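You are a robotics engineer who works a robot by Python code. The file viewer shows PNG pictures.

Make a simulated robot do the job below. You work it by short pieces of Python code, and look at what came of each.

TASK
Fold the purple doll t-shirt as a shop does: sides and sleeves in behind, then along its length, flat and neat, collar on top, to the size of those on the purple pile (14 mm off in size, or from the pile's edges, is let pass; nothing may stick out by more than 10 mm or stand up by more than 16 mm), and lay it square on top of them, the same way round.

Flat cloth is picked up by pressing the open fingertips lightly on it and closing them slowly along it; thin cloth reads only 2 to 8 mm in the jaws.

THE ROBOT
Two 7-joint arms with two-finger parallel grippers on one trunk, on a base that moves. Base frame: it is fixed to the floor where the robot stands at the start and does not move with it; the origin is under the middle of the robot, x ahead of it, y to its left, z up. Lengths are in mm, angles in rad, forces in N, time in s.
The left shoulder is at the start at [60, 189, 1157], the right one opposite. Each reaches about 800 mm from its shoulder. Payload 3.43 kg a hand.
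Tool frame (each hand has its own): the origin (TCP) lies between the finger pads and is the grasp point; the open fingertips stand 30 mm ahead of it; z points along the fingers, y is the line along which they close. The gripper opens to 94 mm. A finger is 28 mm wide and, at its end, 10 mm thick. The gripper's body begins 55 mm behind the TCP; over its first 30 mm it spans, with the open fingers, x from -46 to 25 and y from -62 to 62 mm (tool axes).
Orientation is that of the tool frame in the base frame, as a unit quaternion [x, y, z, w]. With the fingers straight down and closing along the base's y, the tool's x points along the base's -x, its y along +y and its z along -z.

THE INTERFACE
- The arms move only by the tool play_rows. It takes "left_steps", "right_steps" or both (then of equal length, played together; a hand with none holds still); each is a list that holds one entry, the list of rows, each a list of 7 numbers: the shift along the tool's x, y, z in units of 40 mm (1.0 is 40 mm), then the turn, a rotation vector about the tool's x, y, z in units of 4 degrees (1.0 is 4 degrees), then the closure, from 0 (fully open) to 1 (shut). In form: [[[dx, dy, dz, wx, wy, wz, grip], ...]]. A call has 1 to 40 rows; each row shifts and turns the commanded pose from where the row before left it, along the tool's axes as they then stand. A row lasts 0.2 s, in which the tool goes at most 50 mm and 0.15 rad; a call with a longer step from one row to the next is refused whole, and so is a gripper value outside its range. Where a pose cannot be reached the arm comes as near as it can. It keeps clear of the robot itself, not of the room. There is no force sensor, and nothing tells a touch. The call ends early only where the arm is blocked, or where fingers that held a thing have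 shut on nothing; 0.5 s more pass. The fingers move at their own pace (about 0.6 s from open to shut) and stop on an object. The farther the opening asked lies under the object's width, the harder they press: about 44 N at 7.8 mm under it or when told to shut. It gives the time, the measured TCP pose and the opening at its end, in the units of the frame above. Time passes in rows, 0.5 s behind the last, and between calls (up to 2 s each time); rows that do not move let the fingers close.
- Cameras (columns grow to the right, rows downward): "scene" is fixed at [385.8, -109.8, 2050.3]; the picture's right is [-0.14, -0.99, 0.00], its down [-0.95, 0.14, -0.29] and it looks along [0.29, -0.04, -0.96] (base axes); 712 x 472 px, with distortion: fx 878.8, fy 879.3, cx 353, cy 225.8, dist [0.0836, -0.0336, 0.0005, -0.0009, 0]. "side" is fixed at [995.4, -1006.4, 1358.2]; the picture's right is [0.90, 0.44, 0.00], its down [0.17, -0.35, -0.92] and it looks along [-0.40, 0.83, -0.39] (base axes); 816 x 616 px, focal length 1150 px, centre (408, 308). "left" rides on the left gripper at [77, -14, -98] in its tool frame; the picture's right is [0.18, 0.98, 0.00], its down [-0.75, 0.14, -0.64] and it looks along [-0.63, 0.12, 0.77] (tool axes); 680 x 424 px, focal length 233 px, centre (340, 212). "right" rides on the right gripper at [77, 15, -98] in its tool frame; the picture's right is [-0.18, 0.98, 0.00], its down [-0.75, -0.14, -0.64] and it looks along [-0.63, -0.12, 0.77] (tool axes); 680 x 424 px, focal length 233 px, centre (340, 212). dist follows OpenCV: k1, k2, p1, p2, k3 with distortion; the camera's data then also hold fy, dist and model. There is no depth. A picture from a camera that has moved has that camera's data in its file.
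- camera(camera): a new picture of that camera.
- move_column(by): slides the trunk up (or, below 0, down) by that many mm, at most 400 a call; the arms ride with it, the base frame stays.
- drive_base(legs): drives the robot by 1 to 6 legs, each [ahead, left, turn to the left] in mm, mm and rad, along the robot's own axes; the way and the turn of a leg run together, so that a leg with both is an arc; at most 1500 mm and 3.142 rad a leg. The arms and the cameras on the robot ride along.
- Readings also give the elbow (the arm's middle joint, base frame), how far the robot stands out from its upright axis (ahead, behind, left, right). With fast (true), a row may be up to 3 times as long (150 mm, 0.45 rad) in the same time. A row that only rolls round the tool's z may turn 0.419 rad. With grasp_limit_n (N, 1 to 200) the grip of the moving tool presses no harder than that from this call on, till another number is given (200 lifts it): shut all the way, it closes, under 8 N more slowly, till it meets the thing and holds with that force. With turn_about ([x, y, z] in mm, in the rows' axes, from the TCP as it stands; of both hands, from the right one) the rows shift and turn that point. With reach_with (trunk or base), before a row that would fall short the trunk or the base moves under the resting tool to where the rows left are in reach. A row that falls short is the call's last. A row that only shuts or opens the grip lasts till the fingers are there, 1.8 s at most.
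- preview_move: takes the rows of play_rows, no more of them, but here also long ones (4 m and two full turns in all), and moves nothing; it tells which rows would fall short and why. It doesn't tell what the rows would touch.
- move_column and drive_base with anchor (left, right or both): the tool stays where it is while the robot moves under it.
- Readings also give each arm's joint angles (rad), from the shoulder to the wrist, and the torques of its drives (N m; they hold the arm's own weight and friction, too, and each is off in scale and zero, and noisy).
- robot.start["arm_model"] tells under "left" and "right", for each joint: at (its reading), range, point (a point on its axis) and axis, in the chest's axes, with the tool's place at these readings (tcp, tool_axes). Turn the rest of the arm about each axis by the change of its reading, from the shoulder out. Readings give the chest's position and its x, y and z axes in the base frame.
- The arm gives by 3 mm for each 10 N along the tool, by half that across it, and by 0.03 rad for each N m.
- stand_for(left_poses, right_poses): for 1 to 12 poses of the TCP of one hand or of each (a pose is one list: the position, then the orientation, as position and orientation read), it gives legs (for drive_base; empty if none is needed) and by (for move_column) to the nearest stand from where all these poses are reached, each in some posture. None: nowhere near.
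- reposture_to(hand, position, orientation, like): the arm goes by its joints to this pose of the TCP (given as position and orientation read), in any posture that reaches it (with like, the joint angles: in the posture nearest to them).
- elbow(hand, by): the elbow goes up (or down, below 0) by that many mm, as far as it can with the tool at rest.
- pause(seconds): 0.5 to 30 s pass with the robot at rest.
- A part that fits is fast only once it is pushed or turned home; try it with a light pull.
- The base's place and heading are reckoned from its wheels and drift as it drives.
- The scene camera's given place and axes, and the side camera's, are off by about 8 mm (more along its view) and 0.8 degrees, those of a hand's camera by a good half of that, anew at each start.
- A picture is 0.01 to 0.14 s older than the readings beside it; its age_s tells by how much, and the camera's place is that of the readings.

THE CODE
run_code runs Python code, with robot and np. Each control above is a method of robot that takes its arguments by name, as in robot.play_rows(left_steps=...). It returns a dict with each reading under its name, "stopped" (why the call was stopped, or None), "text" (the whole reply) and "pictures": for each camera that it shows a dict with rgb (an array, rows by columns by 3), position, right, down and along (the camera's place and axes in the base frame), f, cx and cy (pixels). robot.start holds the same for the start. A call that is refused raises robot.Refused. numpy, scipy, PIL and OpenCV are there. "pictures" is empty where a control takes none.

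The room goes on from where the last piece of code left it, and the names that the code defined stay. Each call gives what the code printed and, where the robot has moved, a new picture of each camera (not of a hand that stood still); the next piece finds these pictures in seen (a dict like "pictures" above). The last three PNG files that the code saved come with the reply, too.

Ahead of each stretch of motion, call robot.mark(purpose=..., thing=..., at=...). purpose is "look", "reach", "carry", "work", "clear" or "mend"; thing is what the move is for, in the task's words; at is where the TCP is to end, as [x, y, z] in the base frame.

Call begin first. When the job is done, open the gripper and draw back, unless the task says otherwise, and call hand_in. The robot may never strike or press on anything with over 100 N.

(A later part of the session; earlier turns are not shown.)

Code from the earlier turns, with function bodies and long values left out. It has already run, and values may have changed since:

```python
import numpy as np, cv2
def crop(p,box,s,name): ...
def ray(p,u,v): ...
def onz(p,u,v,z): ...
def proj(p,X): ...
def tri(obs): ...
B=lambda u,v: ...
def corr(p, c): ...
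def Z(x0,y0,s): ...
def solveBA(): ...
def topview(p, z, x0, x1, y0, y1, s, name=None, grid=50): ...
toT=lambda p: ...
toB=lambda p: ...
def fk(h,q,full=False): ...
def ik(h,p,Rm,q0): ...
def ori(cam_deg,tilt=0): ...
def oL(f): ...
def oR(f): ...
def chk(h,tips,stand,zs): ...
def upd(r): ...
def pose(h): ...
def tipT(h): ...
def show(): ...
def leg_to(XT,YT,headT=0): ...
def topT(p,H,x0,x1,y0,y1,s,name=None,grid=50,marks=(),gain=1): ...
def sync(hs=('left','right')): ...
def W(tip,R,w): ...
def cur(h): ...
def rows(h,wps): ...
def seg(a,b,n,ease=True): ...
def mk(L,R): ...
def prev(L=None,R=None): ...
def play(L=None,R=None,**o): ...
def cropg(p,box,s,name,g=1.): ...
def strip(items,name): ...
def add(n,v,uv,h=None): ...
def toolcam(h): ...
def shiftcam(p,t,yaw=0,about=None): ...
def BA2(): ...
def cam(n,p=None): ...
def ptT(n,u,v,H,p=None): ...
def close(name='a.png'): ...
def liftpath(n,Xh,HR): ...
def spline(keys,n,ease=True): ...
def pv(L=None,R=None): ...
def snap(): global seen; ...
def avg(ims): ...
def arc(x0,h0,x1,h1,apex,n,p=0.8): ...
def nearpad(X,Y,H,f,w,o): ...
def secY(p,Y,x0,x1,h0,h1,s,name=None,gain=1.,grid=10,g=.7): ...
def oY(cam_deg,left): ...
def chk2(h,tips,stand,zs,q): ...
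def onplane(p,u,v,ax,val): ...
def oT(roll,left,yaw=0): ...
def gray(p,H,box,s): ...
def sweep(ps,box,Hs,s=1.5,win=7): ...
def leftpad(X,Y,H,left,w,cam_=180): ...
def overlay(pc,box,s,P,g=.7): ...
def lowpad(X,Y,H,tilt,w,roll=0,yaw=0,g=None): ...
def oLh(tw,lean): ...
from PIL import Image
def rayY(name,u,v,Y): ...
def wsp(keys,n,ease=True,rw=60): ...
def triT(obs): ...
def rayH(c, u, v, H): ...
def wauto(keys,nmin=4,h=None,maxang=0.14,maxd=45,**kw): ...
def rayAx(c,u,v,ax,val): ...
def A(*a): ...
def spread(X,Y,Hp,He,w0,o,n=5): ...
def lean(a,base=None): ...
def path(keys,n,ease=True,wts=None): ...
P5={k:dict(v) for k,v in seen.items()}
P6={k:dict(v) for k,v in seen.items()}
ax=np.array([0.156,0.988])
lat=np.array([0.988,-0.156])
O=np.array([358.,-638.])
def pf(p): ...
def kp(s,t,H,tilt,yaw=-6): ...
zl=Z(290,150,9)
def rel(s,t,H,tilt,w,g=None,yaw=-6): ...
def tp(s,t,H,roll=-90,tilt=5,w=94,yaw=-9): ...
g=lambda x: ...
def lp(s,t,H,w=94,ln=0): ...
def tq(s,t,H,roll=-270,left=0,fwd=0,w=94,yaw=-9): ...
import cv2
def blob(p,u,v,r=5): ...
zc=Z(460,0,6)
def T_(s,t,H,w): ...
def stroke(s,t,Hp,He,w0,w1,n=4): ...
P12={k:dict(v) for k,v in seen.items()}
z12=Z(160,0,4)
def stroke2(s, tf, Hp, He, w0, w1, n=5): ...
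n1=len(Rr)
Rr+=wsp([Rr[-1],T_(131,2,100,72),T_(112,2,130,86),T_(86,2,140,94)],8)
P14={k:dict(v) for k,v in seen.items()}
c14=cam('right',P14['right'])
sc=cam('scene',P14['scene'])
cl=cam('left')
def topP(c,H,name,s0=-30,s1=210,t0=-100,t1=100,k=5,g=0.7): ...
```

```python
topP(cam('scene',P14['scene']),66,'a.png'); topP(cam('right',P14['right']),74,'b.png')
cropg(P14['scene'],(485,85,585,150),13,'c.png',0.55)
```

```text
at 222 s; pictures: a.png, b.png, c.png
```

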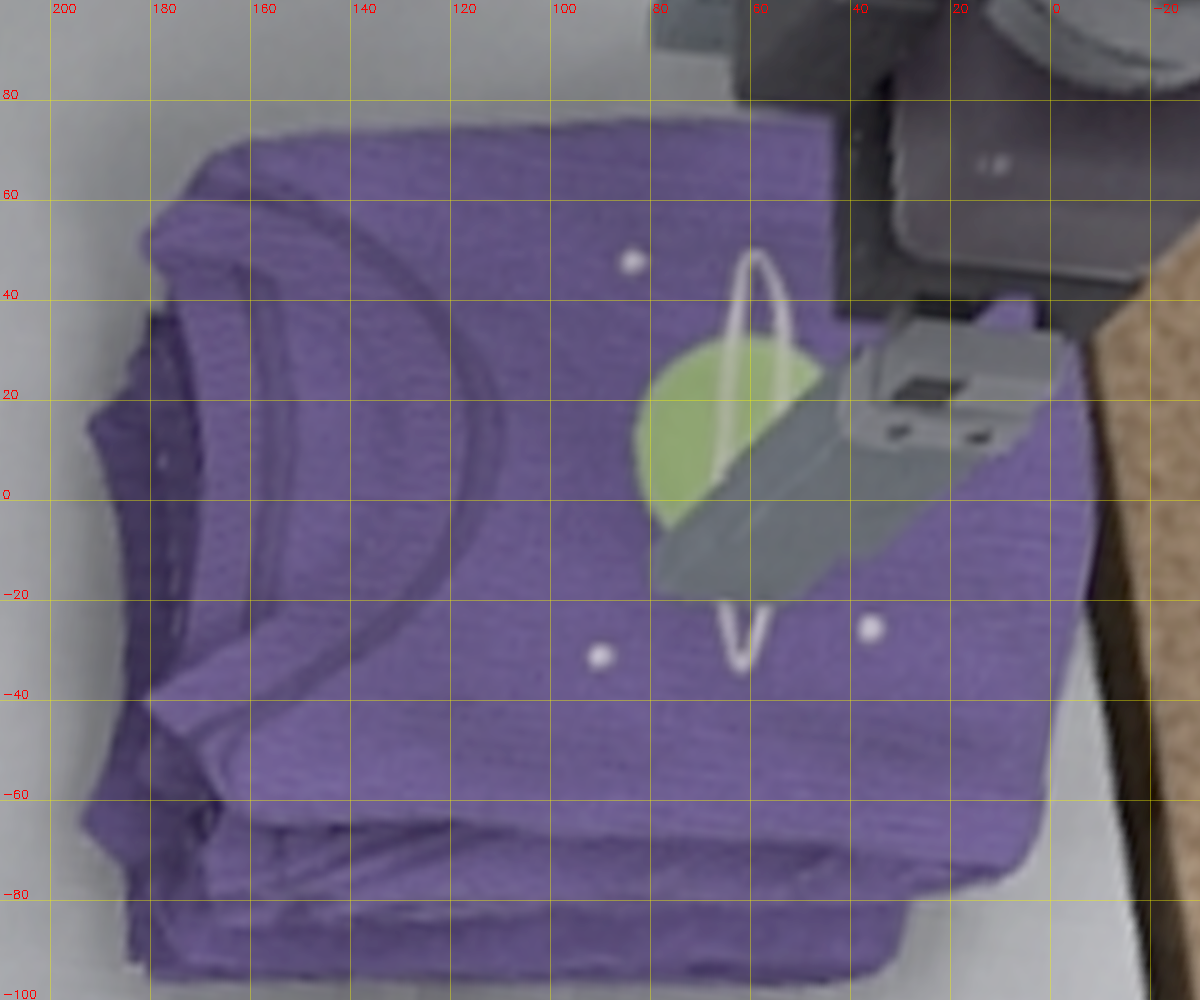

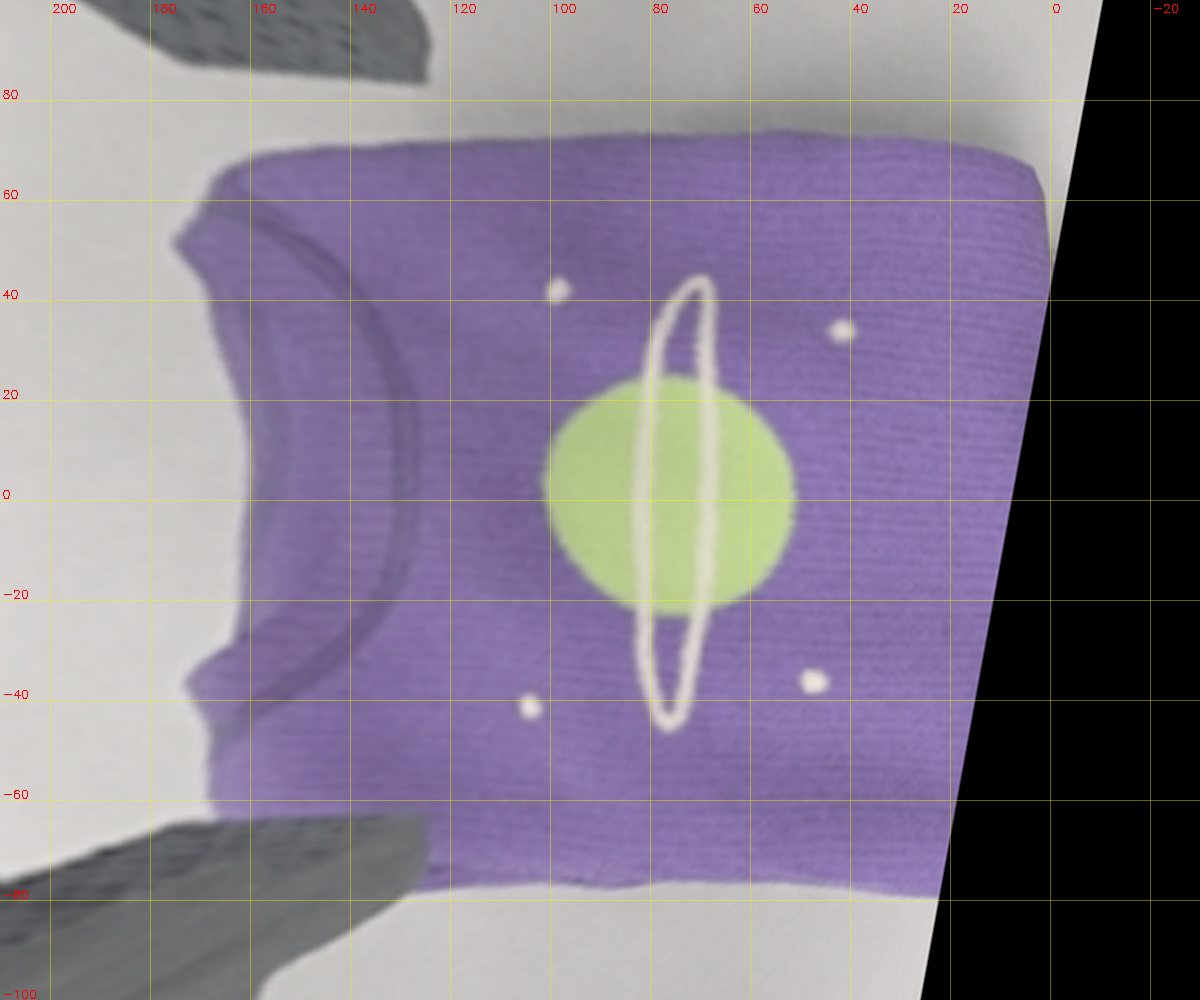

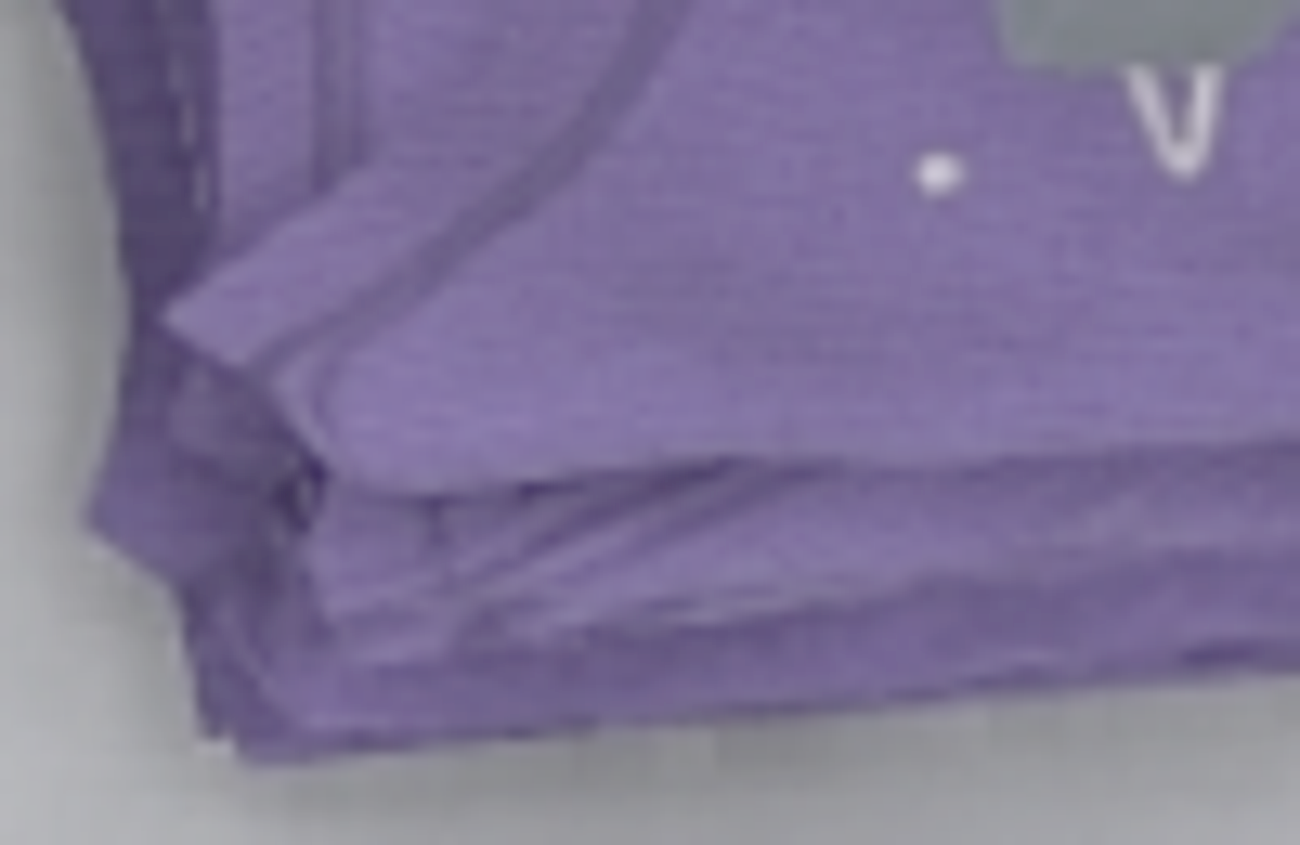

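```python
Rr=wauto([cur('right'),T_(110,-60,140,60),T_(135,-112,118,24),T_(140,-122,92,16)],10)
if pv(None,Rr+[T_(140,-110,63,16),T_(140,-90,63,16)]):
    robot.mark(purpose='reach',thing='near edge of the purple doll t-shirt',at=[float(x) for x in W(*Rr[-1])[0]])
    play(None,Rr)
snap();show()
P15={k:dict(v) for k,v in seen.items()}
cropg(seen['right'],(60,0,400,280),4,'a.png',0.6)
topP(cam('right'),66,'b.png')
topP(cam('scene'),72,'c.png')
```

```text
every row is in reach
right meas-cmd [-2.8  1.3  1.8] ang [-0.1  0.1  0.2]
left tip [272.8 -79.3 202.8] z [0.002, -0.526, -0.85] x [-0.004, 0.85, -0.526] open 94.1 q [0.599, 0.415, 0.97, 1.328, 0.613, 0.862, -2.676] tq [0.19, -10.37, -7.76, -2.64, 0.22, 0.48, -0.03]
right tip [ 258.9 -479.9   93.7] z [0.025, 0.17, -0.985] x [-0.151, -0.974, -0.172] open 15.7 q [-0.077, 0.529, 1.059, 1.506, -1.602, -0.169, 0.269] tq [-0.57, -10.71, -6.94, -0.73, -0.05, -0.24, 0.04]
base [458.9, -361.3, 0.113] chest [462.0, -359.1, 1271.4] t 224.5
at 224 s; pictures: scene, right, side, a.png, b.png, c.png
```

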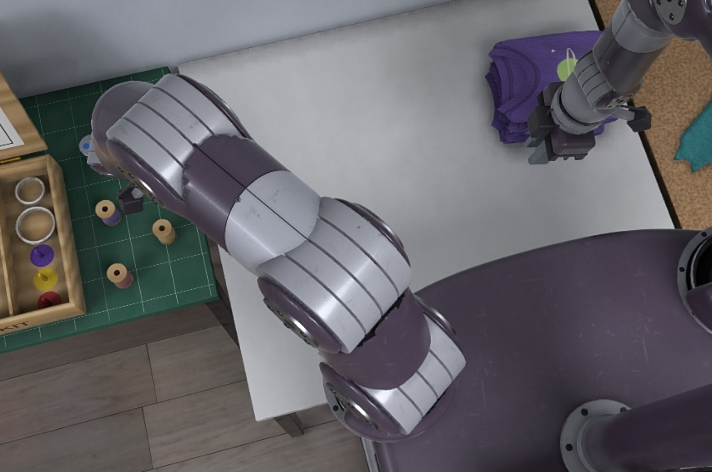

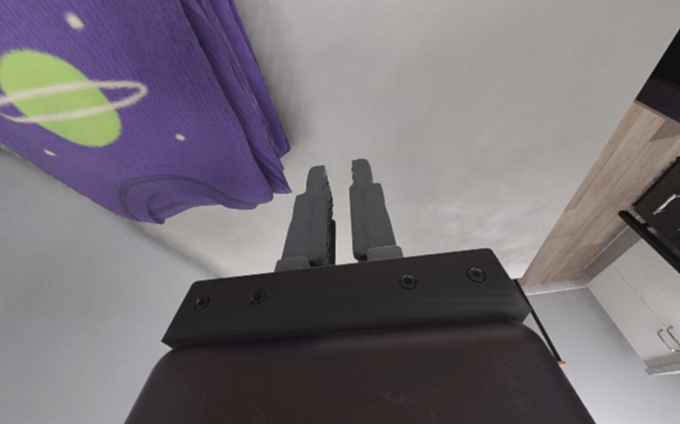

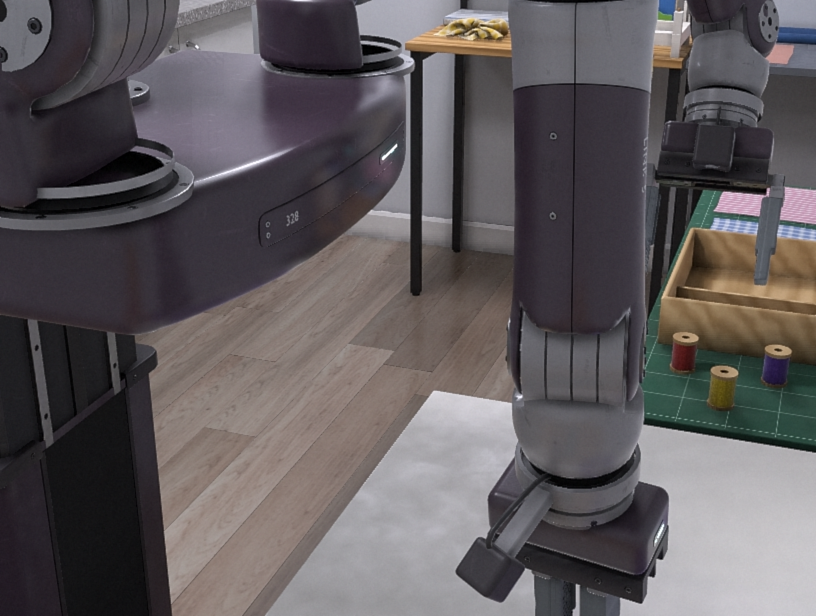

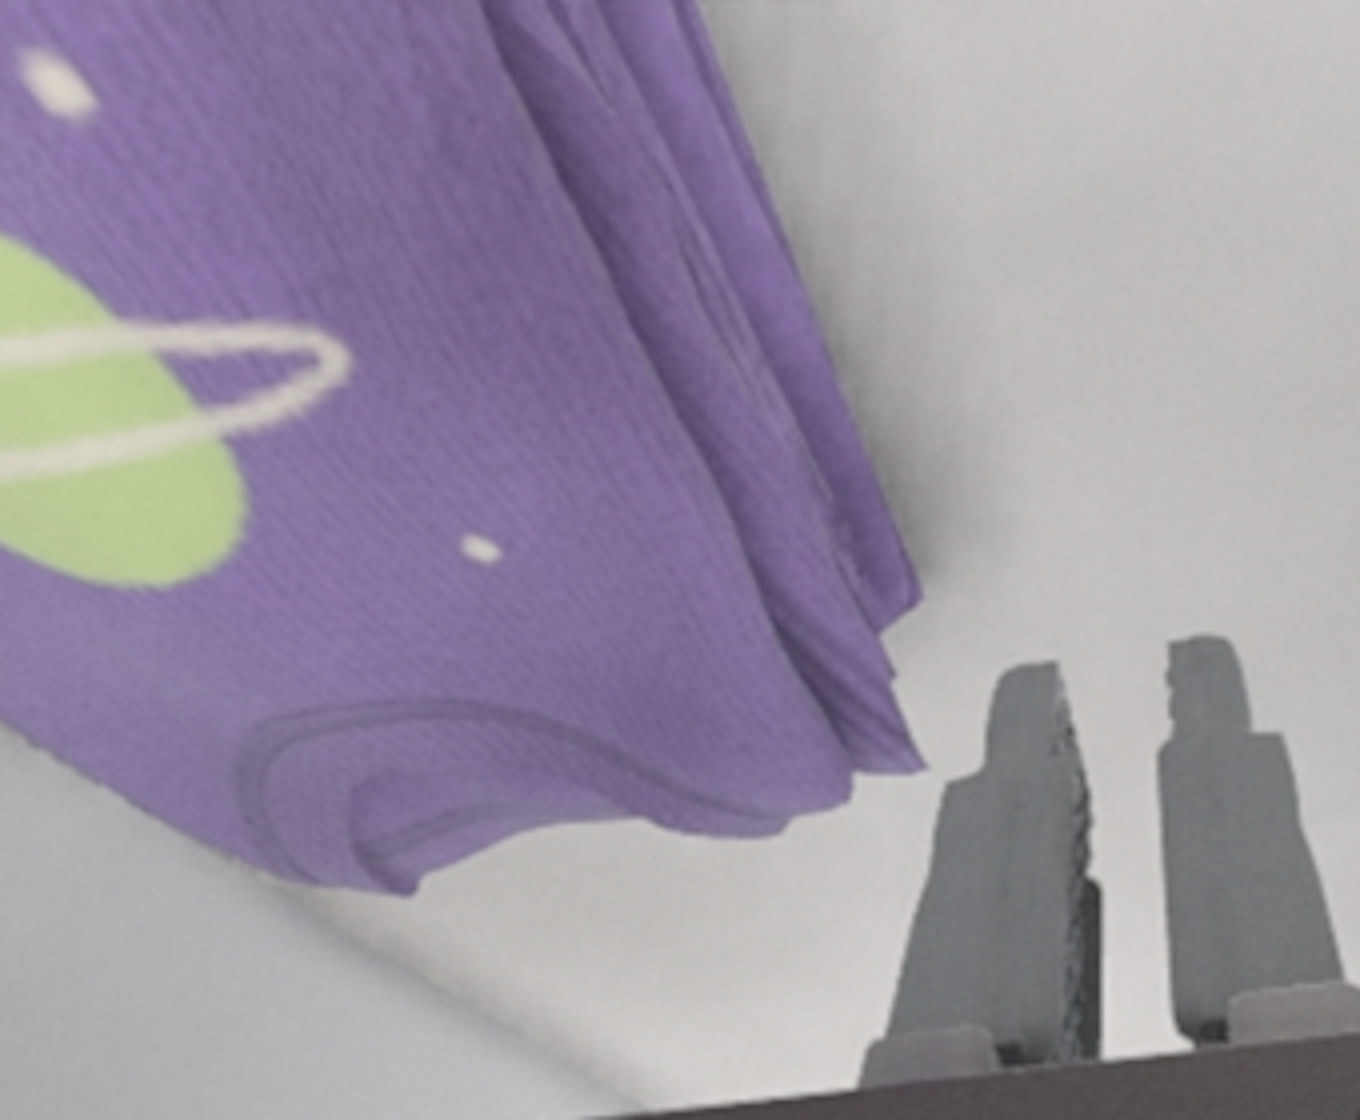

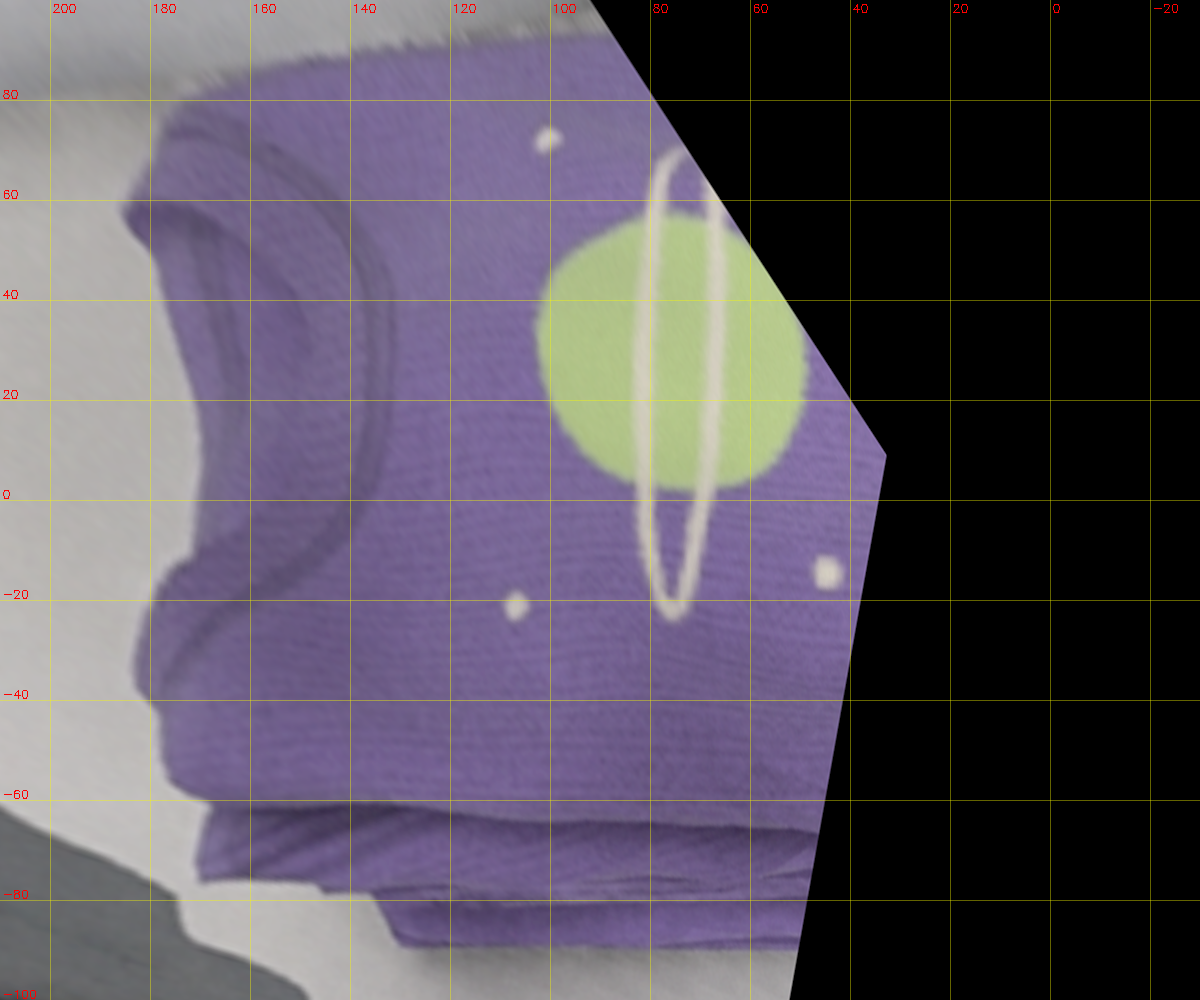

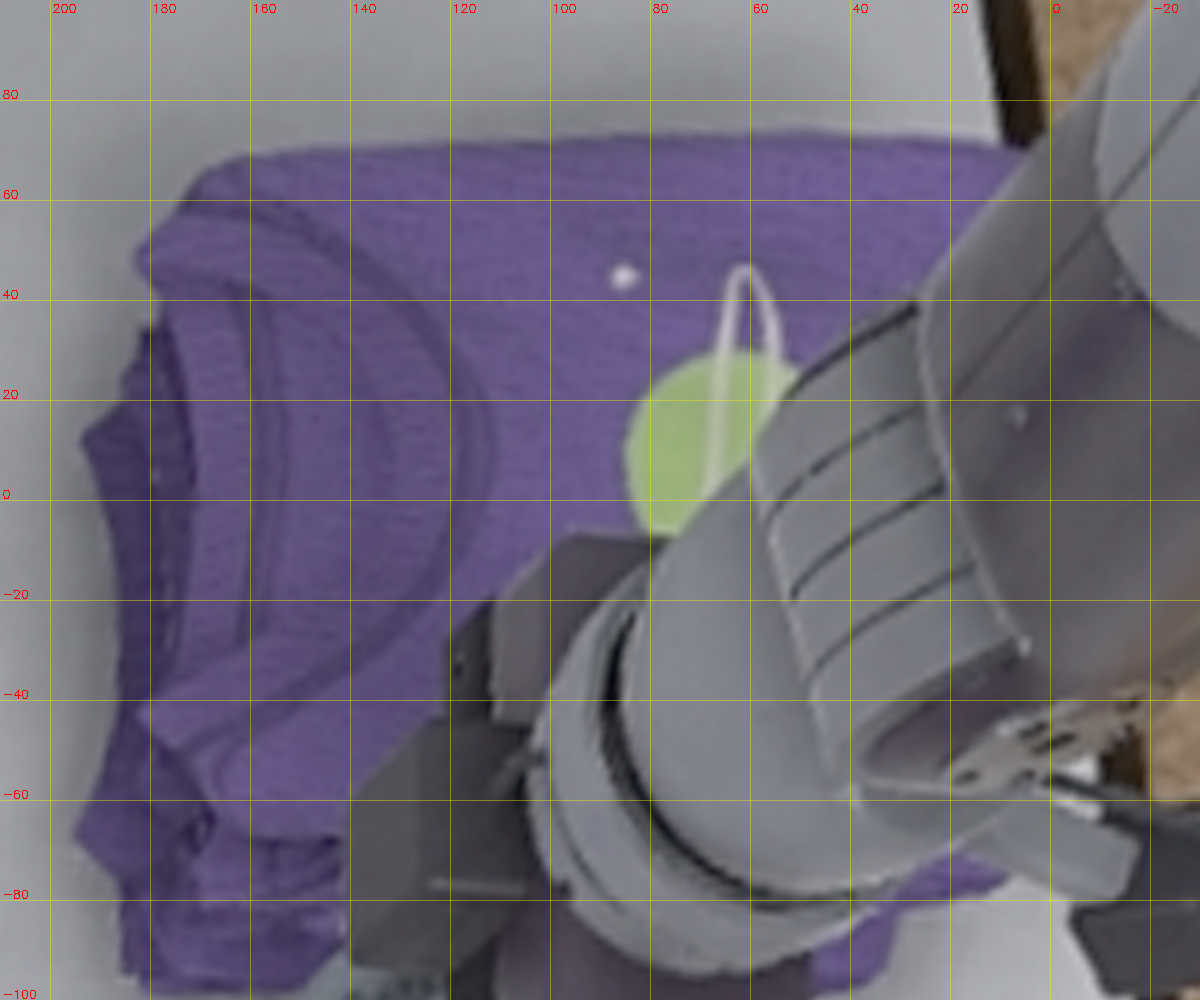

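```python
c15=cam('right',P15['right']); s14=cam('scene',P14['scene']); z15=Z(60,0,4); zk=Z(485,85,13)
for a,b in [((925,768),(335,630)),((925,768),(312,535)),((890,678),(335,665)),((850,795),(345,470))]:
    t=triT([(c15,*z15(*a)),(s14,*zk(*b))]); print(pf(t),t[1])
Rr=wsp([cur('right'),T_(147,-112,72,16),T_(150,-100,63,16)],5)
Rr+=[T_(150,t,62.5,16) for t in (-96,-93,-90,-87.5,-85.5,-85)]
n1=len(Rr)
Rr+=wsp([Rr[-1],T_(149,-97,66,16),T_(143,-116,88,16)],5)
if pv(None,Rr):
    robot.mark(purpose='work',thing='tuck in the near edge of the purple doll t-shirt',at=[float(x) for x in W(*Rr[n1-1])[0]])
    play(None,Rr[:n1])
    Pm={k:dict(v) for k,v in seen.items()}
    robot.mark(purpose='clear',thing='purple doll t-shirt',at=[float(x) for x in W(*Rr[-1])[0]])
    play(None,Rr[n1:])
snap();show()
P16={k:dict(v) for k,v in seen.items()}
cropg(seen['right'],(60,0,400,280),4,'a.png',0.6)
topP(cam('right'),66,'b.png')
topP(cam('scene'),72,'c.png')
```

```text
[167.8 -79.   67.6] [2.2, 2.2]
[169.2 -73.2  68.1] [3.3, 3.3]
[162.4 -71.5  42.5] [3.6, 3.6]
[165.5 -63.9  75.2] [1.1, 1.1]
every row is in reach
right meas-cmd [-2.2  1.3  2.2] ang [-0.1  0.1  0.2]
right meas-cmd [-1.9  1.3  1.7] ang [-0.1 -0.2  0.1]
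left tip [272.7 -79.2 202.9] z [0.002, -0.529, -0.849] x [-0.003, 0.849, -0.529] open 94.1 q [0.599, 0.415, 0.97, 1.328, 0.613, 0.862, -2.674] tq [0.02, -10.61, -7.42, -2.51, 0.27, 0.46, -0.01]
right tip [ 266.4 -477.9   89.6] z [0.031, 0.169, -0.985] x [-0.152, -0.973, -0.172] open 15.7 q [-0.08, 0.578, 1.009, 1.506, -1.592, -0.168, 0.264] tq [-0.52, -10.58, -7.04, -0.62, -0.12, -0.3, 0.06]
base [459.0, -361.3, 0.113] chest [461.8, -358.9, 1271.5] t 228.3
at 228 s; pictures: scene, right, side, a.png, b.png, c.png
```

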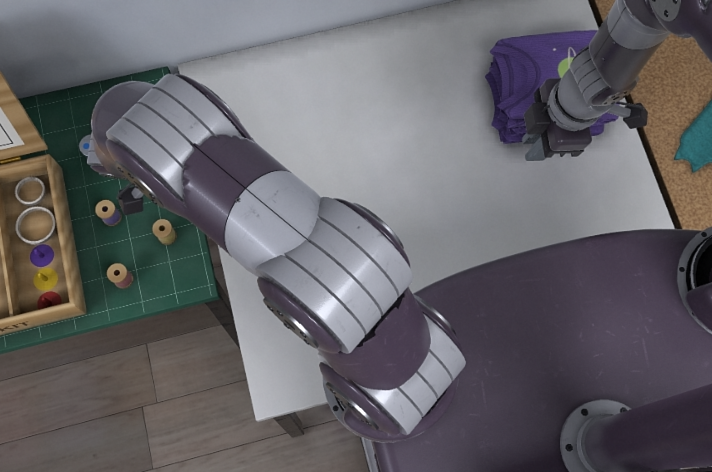

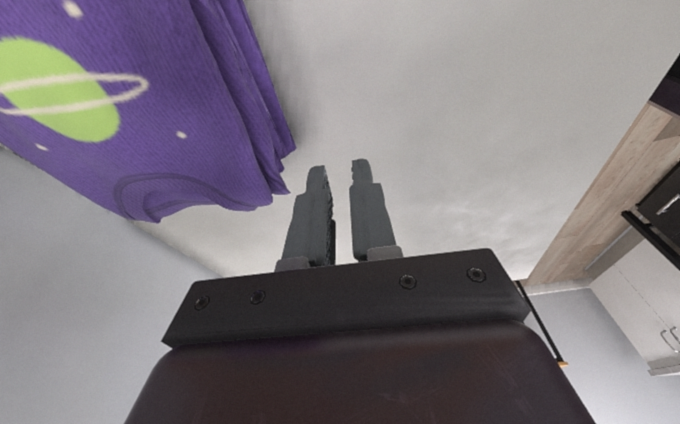

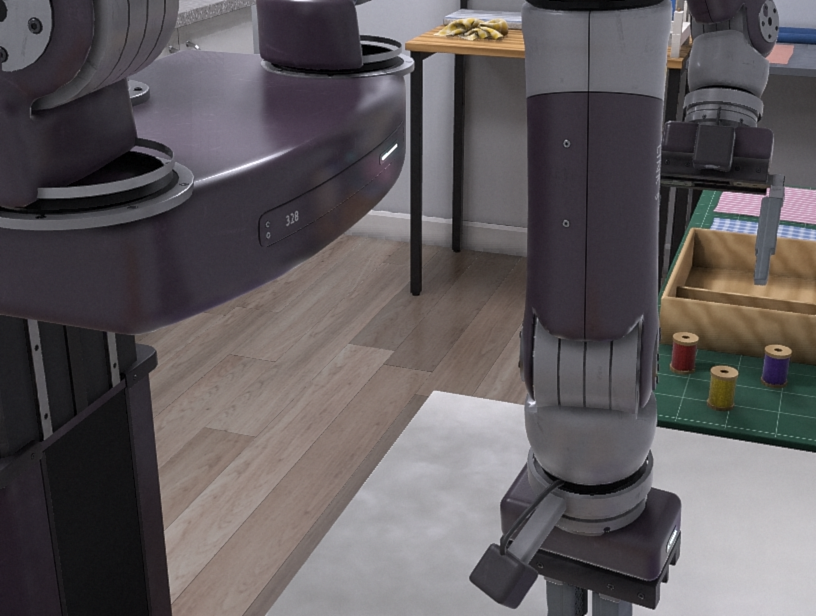

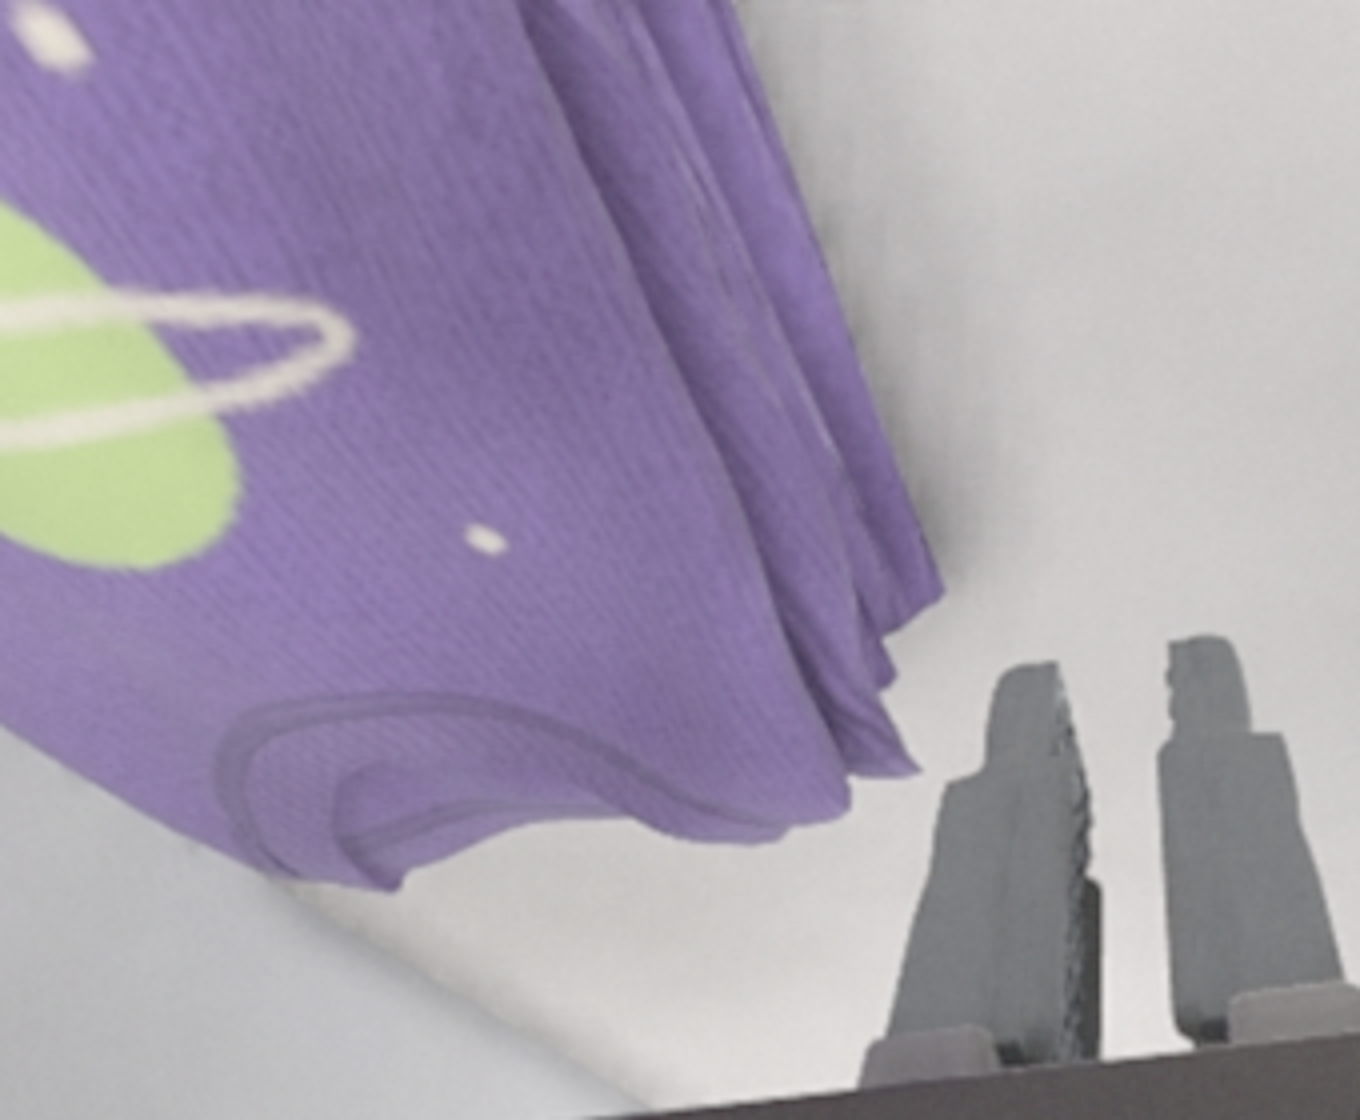

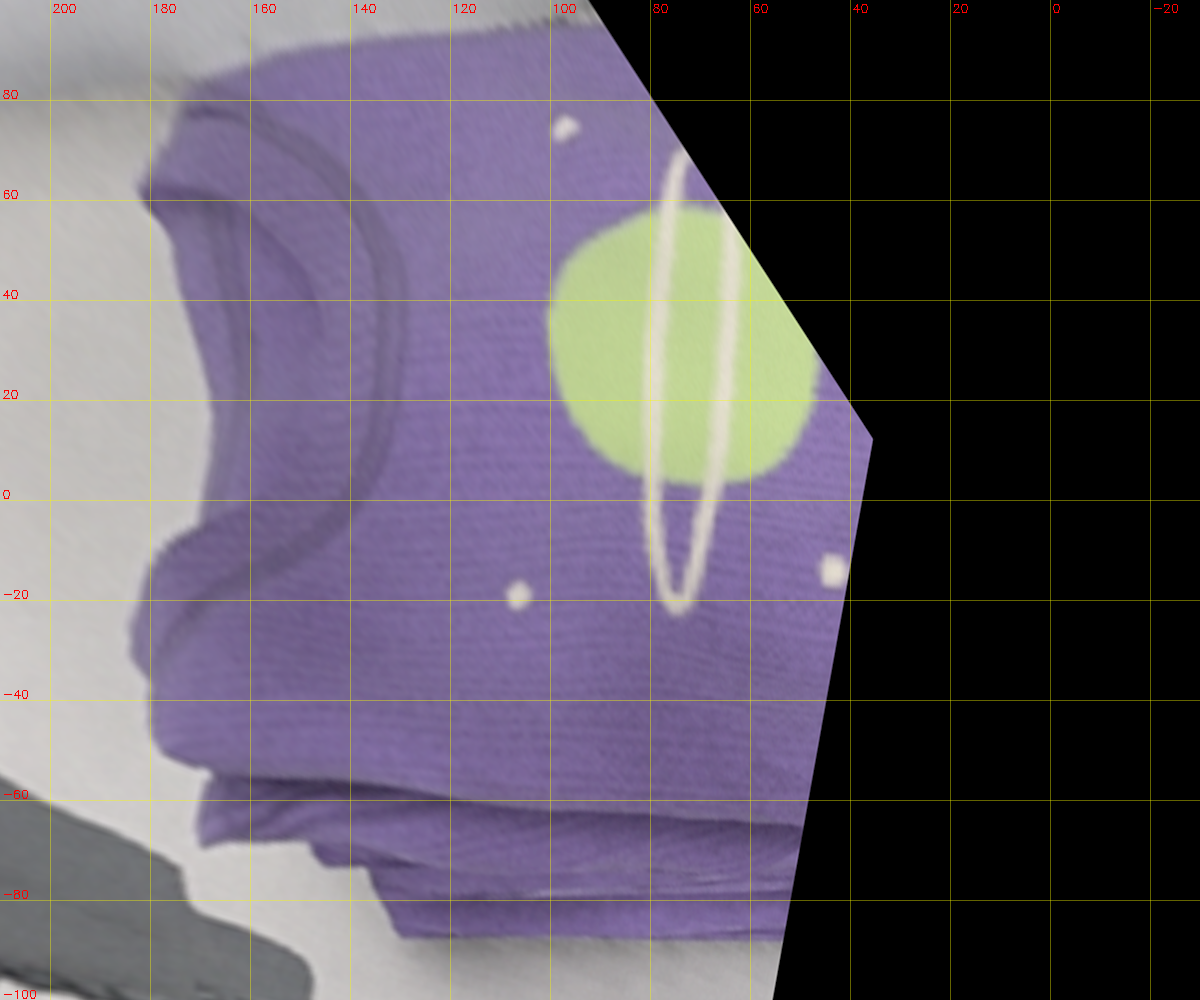

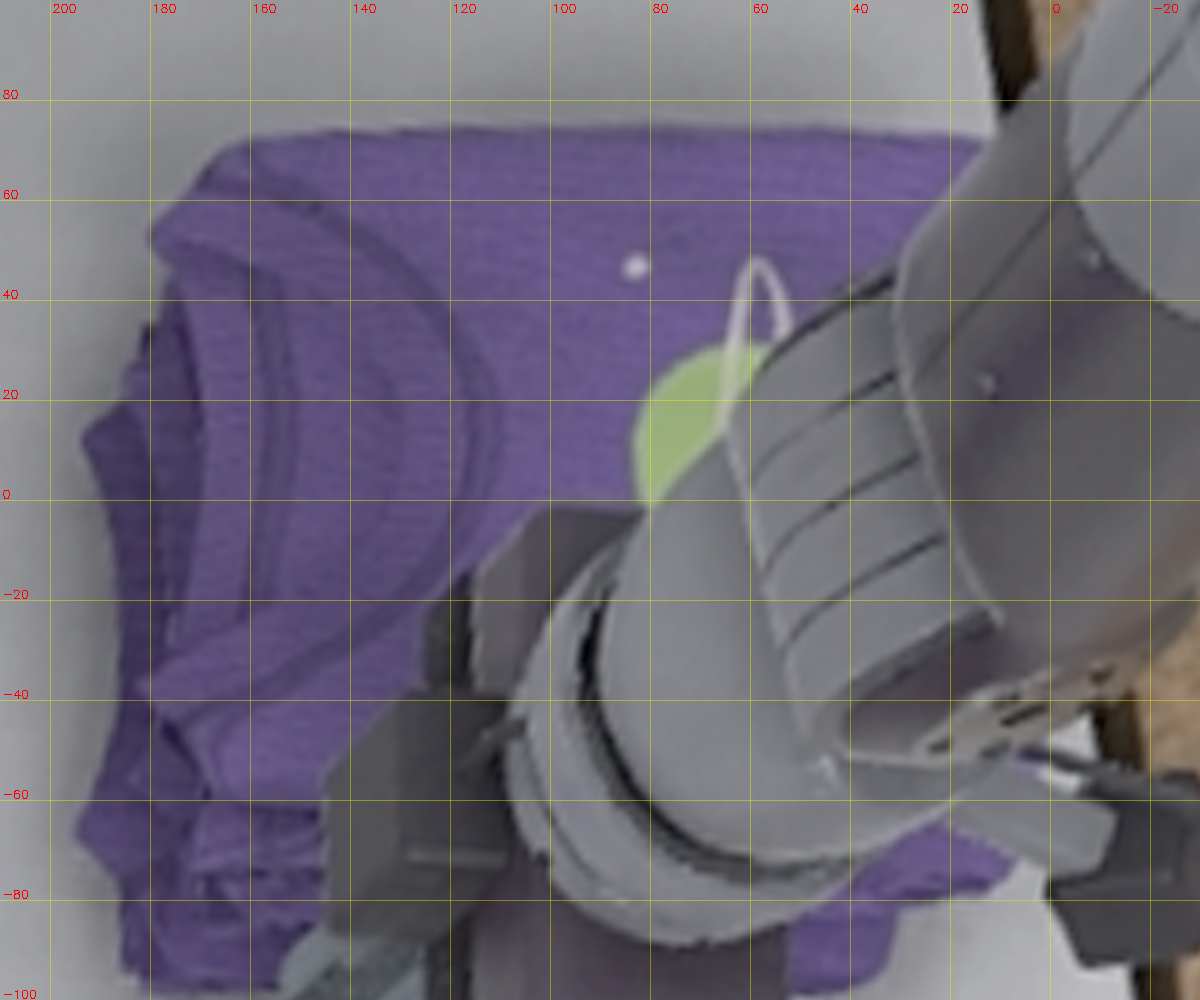

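```python
def npad(s,t,H,f,w,g=None):
    p,R,_=tq(s,t,H,-90,10,f); y=R.as_matrix()[:,1]; y=y if y[:2]@lat>0 else -y
    return (p+y*w/2,R,w if g is None else g)
Rr=wauto([cur('right'),npad(126,-104,88,12,40),npad(117,-82,80,20,47),npad(116,-77,69,20,47),npad(116,-75.5,62,20,47)],9)
Rr+=[npad(116,-75.5,62,20,47),npad(116,-75.5,62.3,20.5,43,47),npad(116,-75.5,62.6,21,39,43),npad(116,-75.5,62.6,21,39,39),npad(116,-75.5,62.6,21,39,39)]
n1=len(Rr)
Rr+=wauto([Rr[-1],npad(116,-79,78,21,39),npad(118,-92,98,18,39)],5)
if pv(None,Rr):
    robot.mark(purpose='work',thing='draw the top half of the purple doll t-shirt over its near edge',at=[float(x) for x in W(*Rr[n1-1])[0]])
    play(None,Rr[:n1])
    robot.mark(purpose='clear',thing='purple doll t-shirt',at=[float(x) for x in W(*Rr[-1])[0]])
    play(None,Rr[n1:])
snap();show()
P17={k:dict(v) for k,v in seen.items()}
cropg(seen['right'],(100,0,440,280),4,'a.png',0.6)
topP(cam('right'),66,'b.png')
topP(cam('scene'),72,'c.png')
```

```text
every row is in reach
right meas-cmd [-2.   0.8  1.7] ang [-0.1 -0.1  0.3]
right meas-cmd [-1.7  0.9  2.1] ang [ 0.1 -0.4  0.1]
left tip [273.2 -79.2 202.4] z [0.002, -0.526, -0.85] x [-0.004, 0.85, -0.526] open 94.1 q [0.599, 0.445, 0.965, 1.319, 0.621, 0.848, -2.686] tq [0.26, -10.83, -7.36, -1.91, 0.26, 0.45, -0.06]
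right tip [ 304.8 -509.5  106.2] z [0.334, 0.126, -0.934] x [-0.098, -0.981, -0.167] open 38.5 q [-0.01, 0.293, 1.463, 1.279, -0.482, -0.267, -0.944] tq [-0.76, -8.69, -7.26, -1.59, -0.11, -0.39, 0.07]
base [458.9, -361.3, 0.113] chest [461.8, -359.1, 1279.6] t 232.8
at 233 s; pictures: scene, right, side, a.png, b.png, c.png
```

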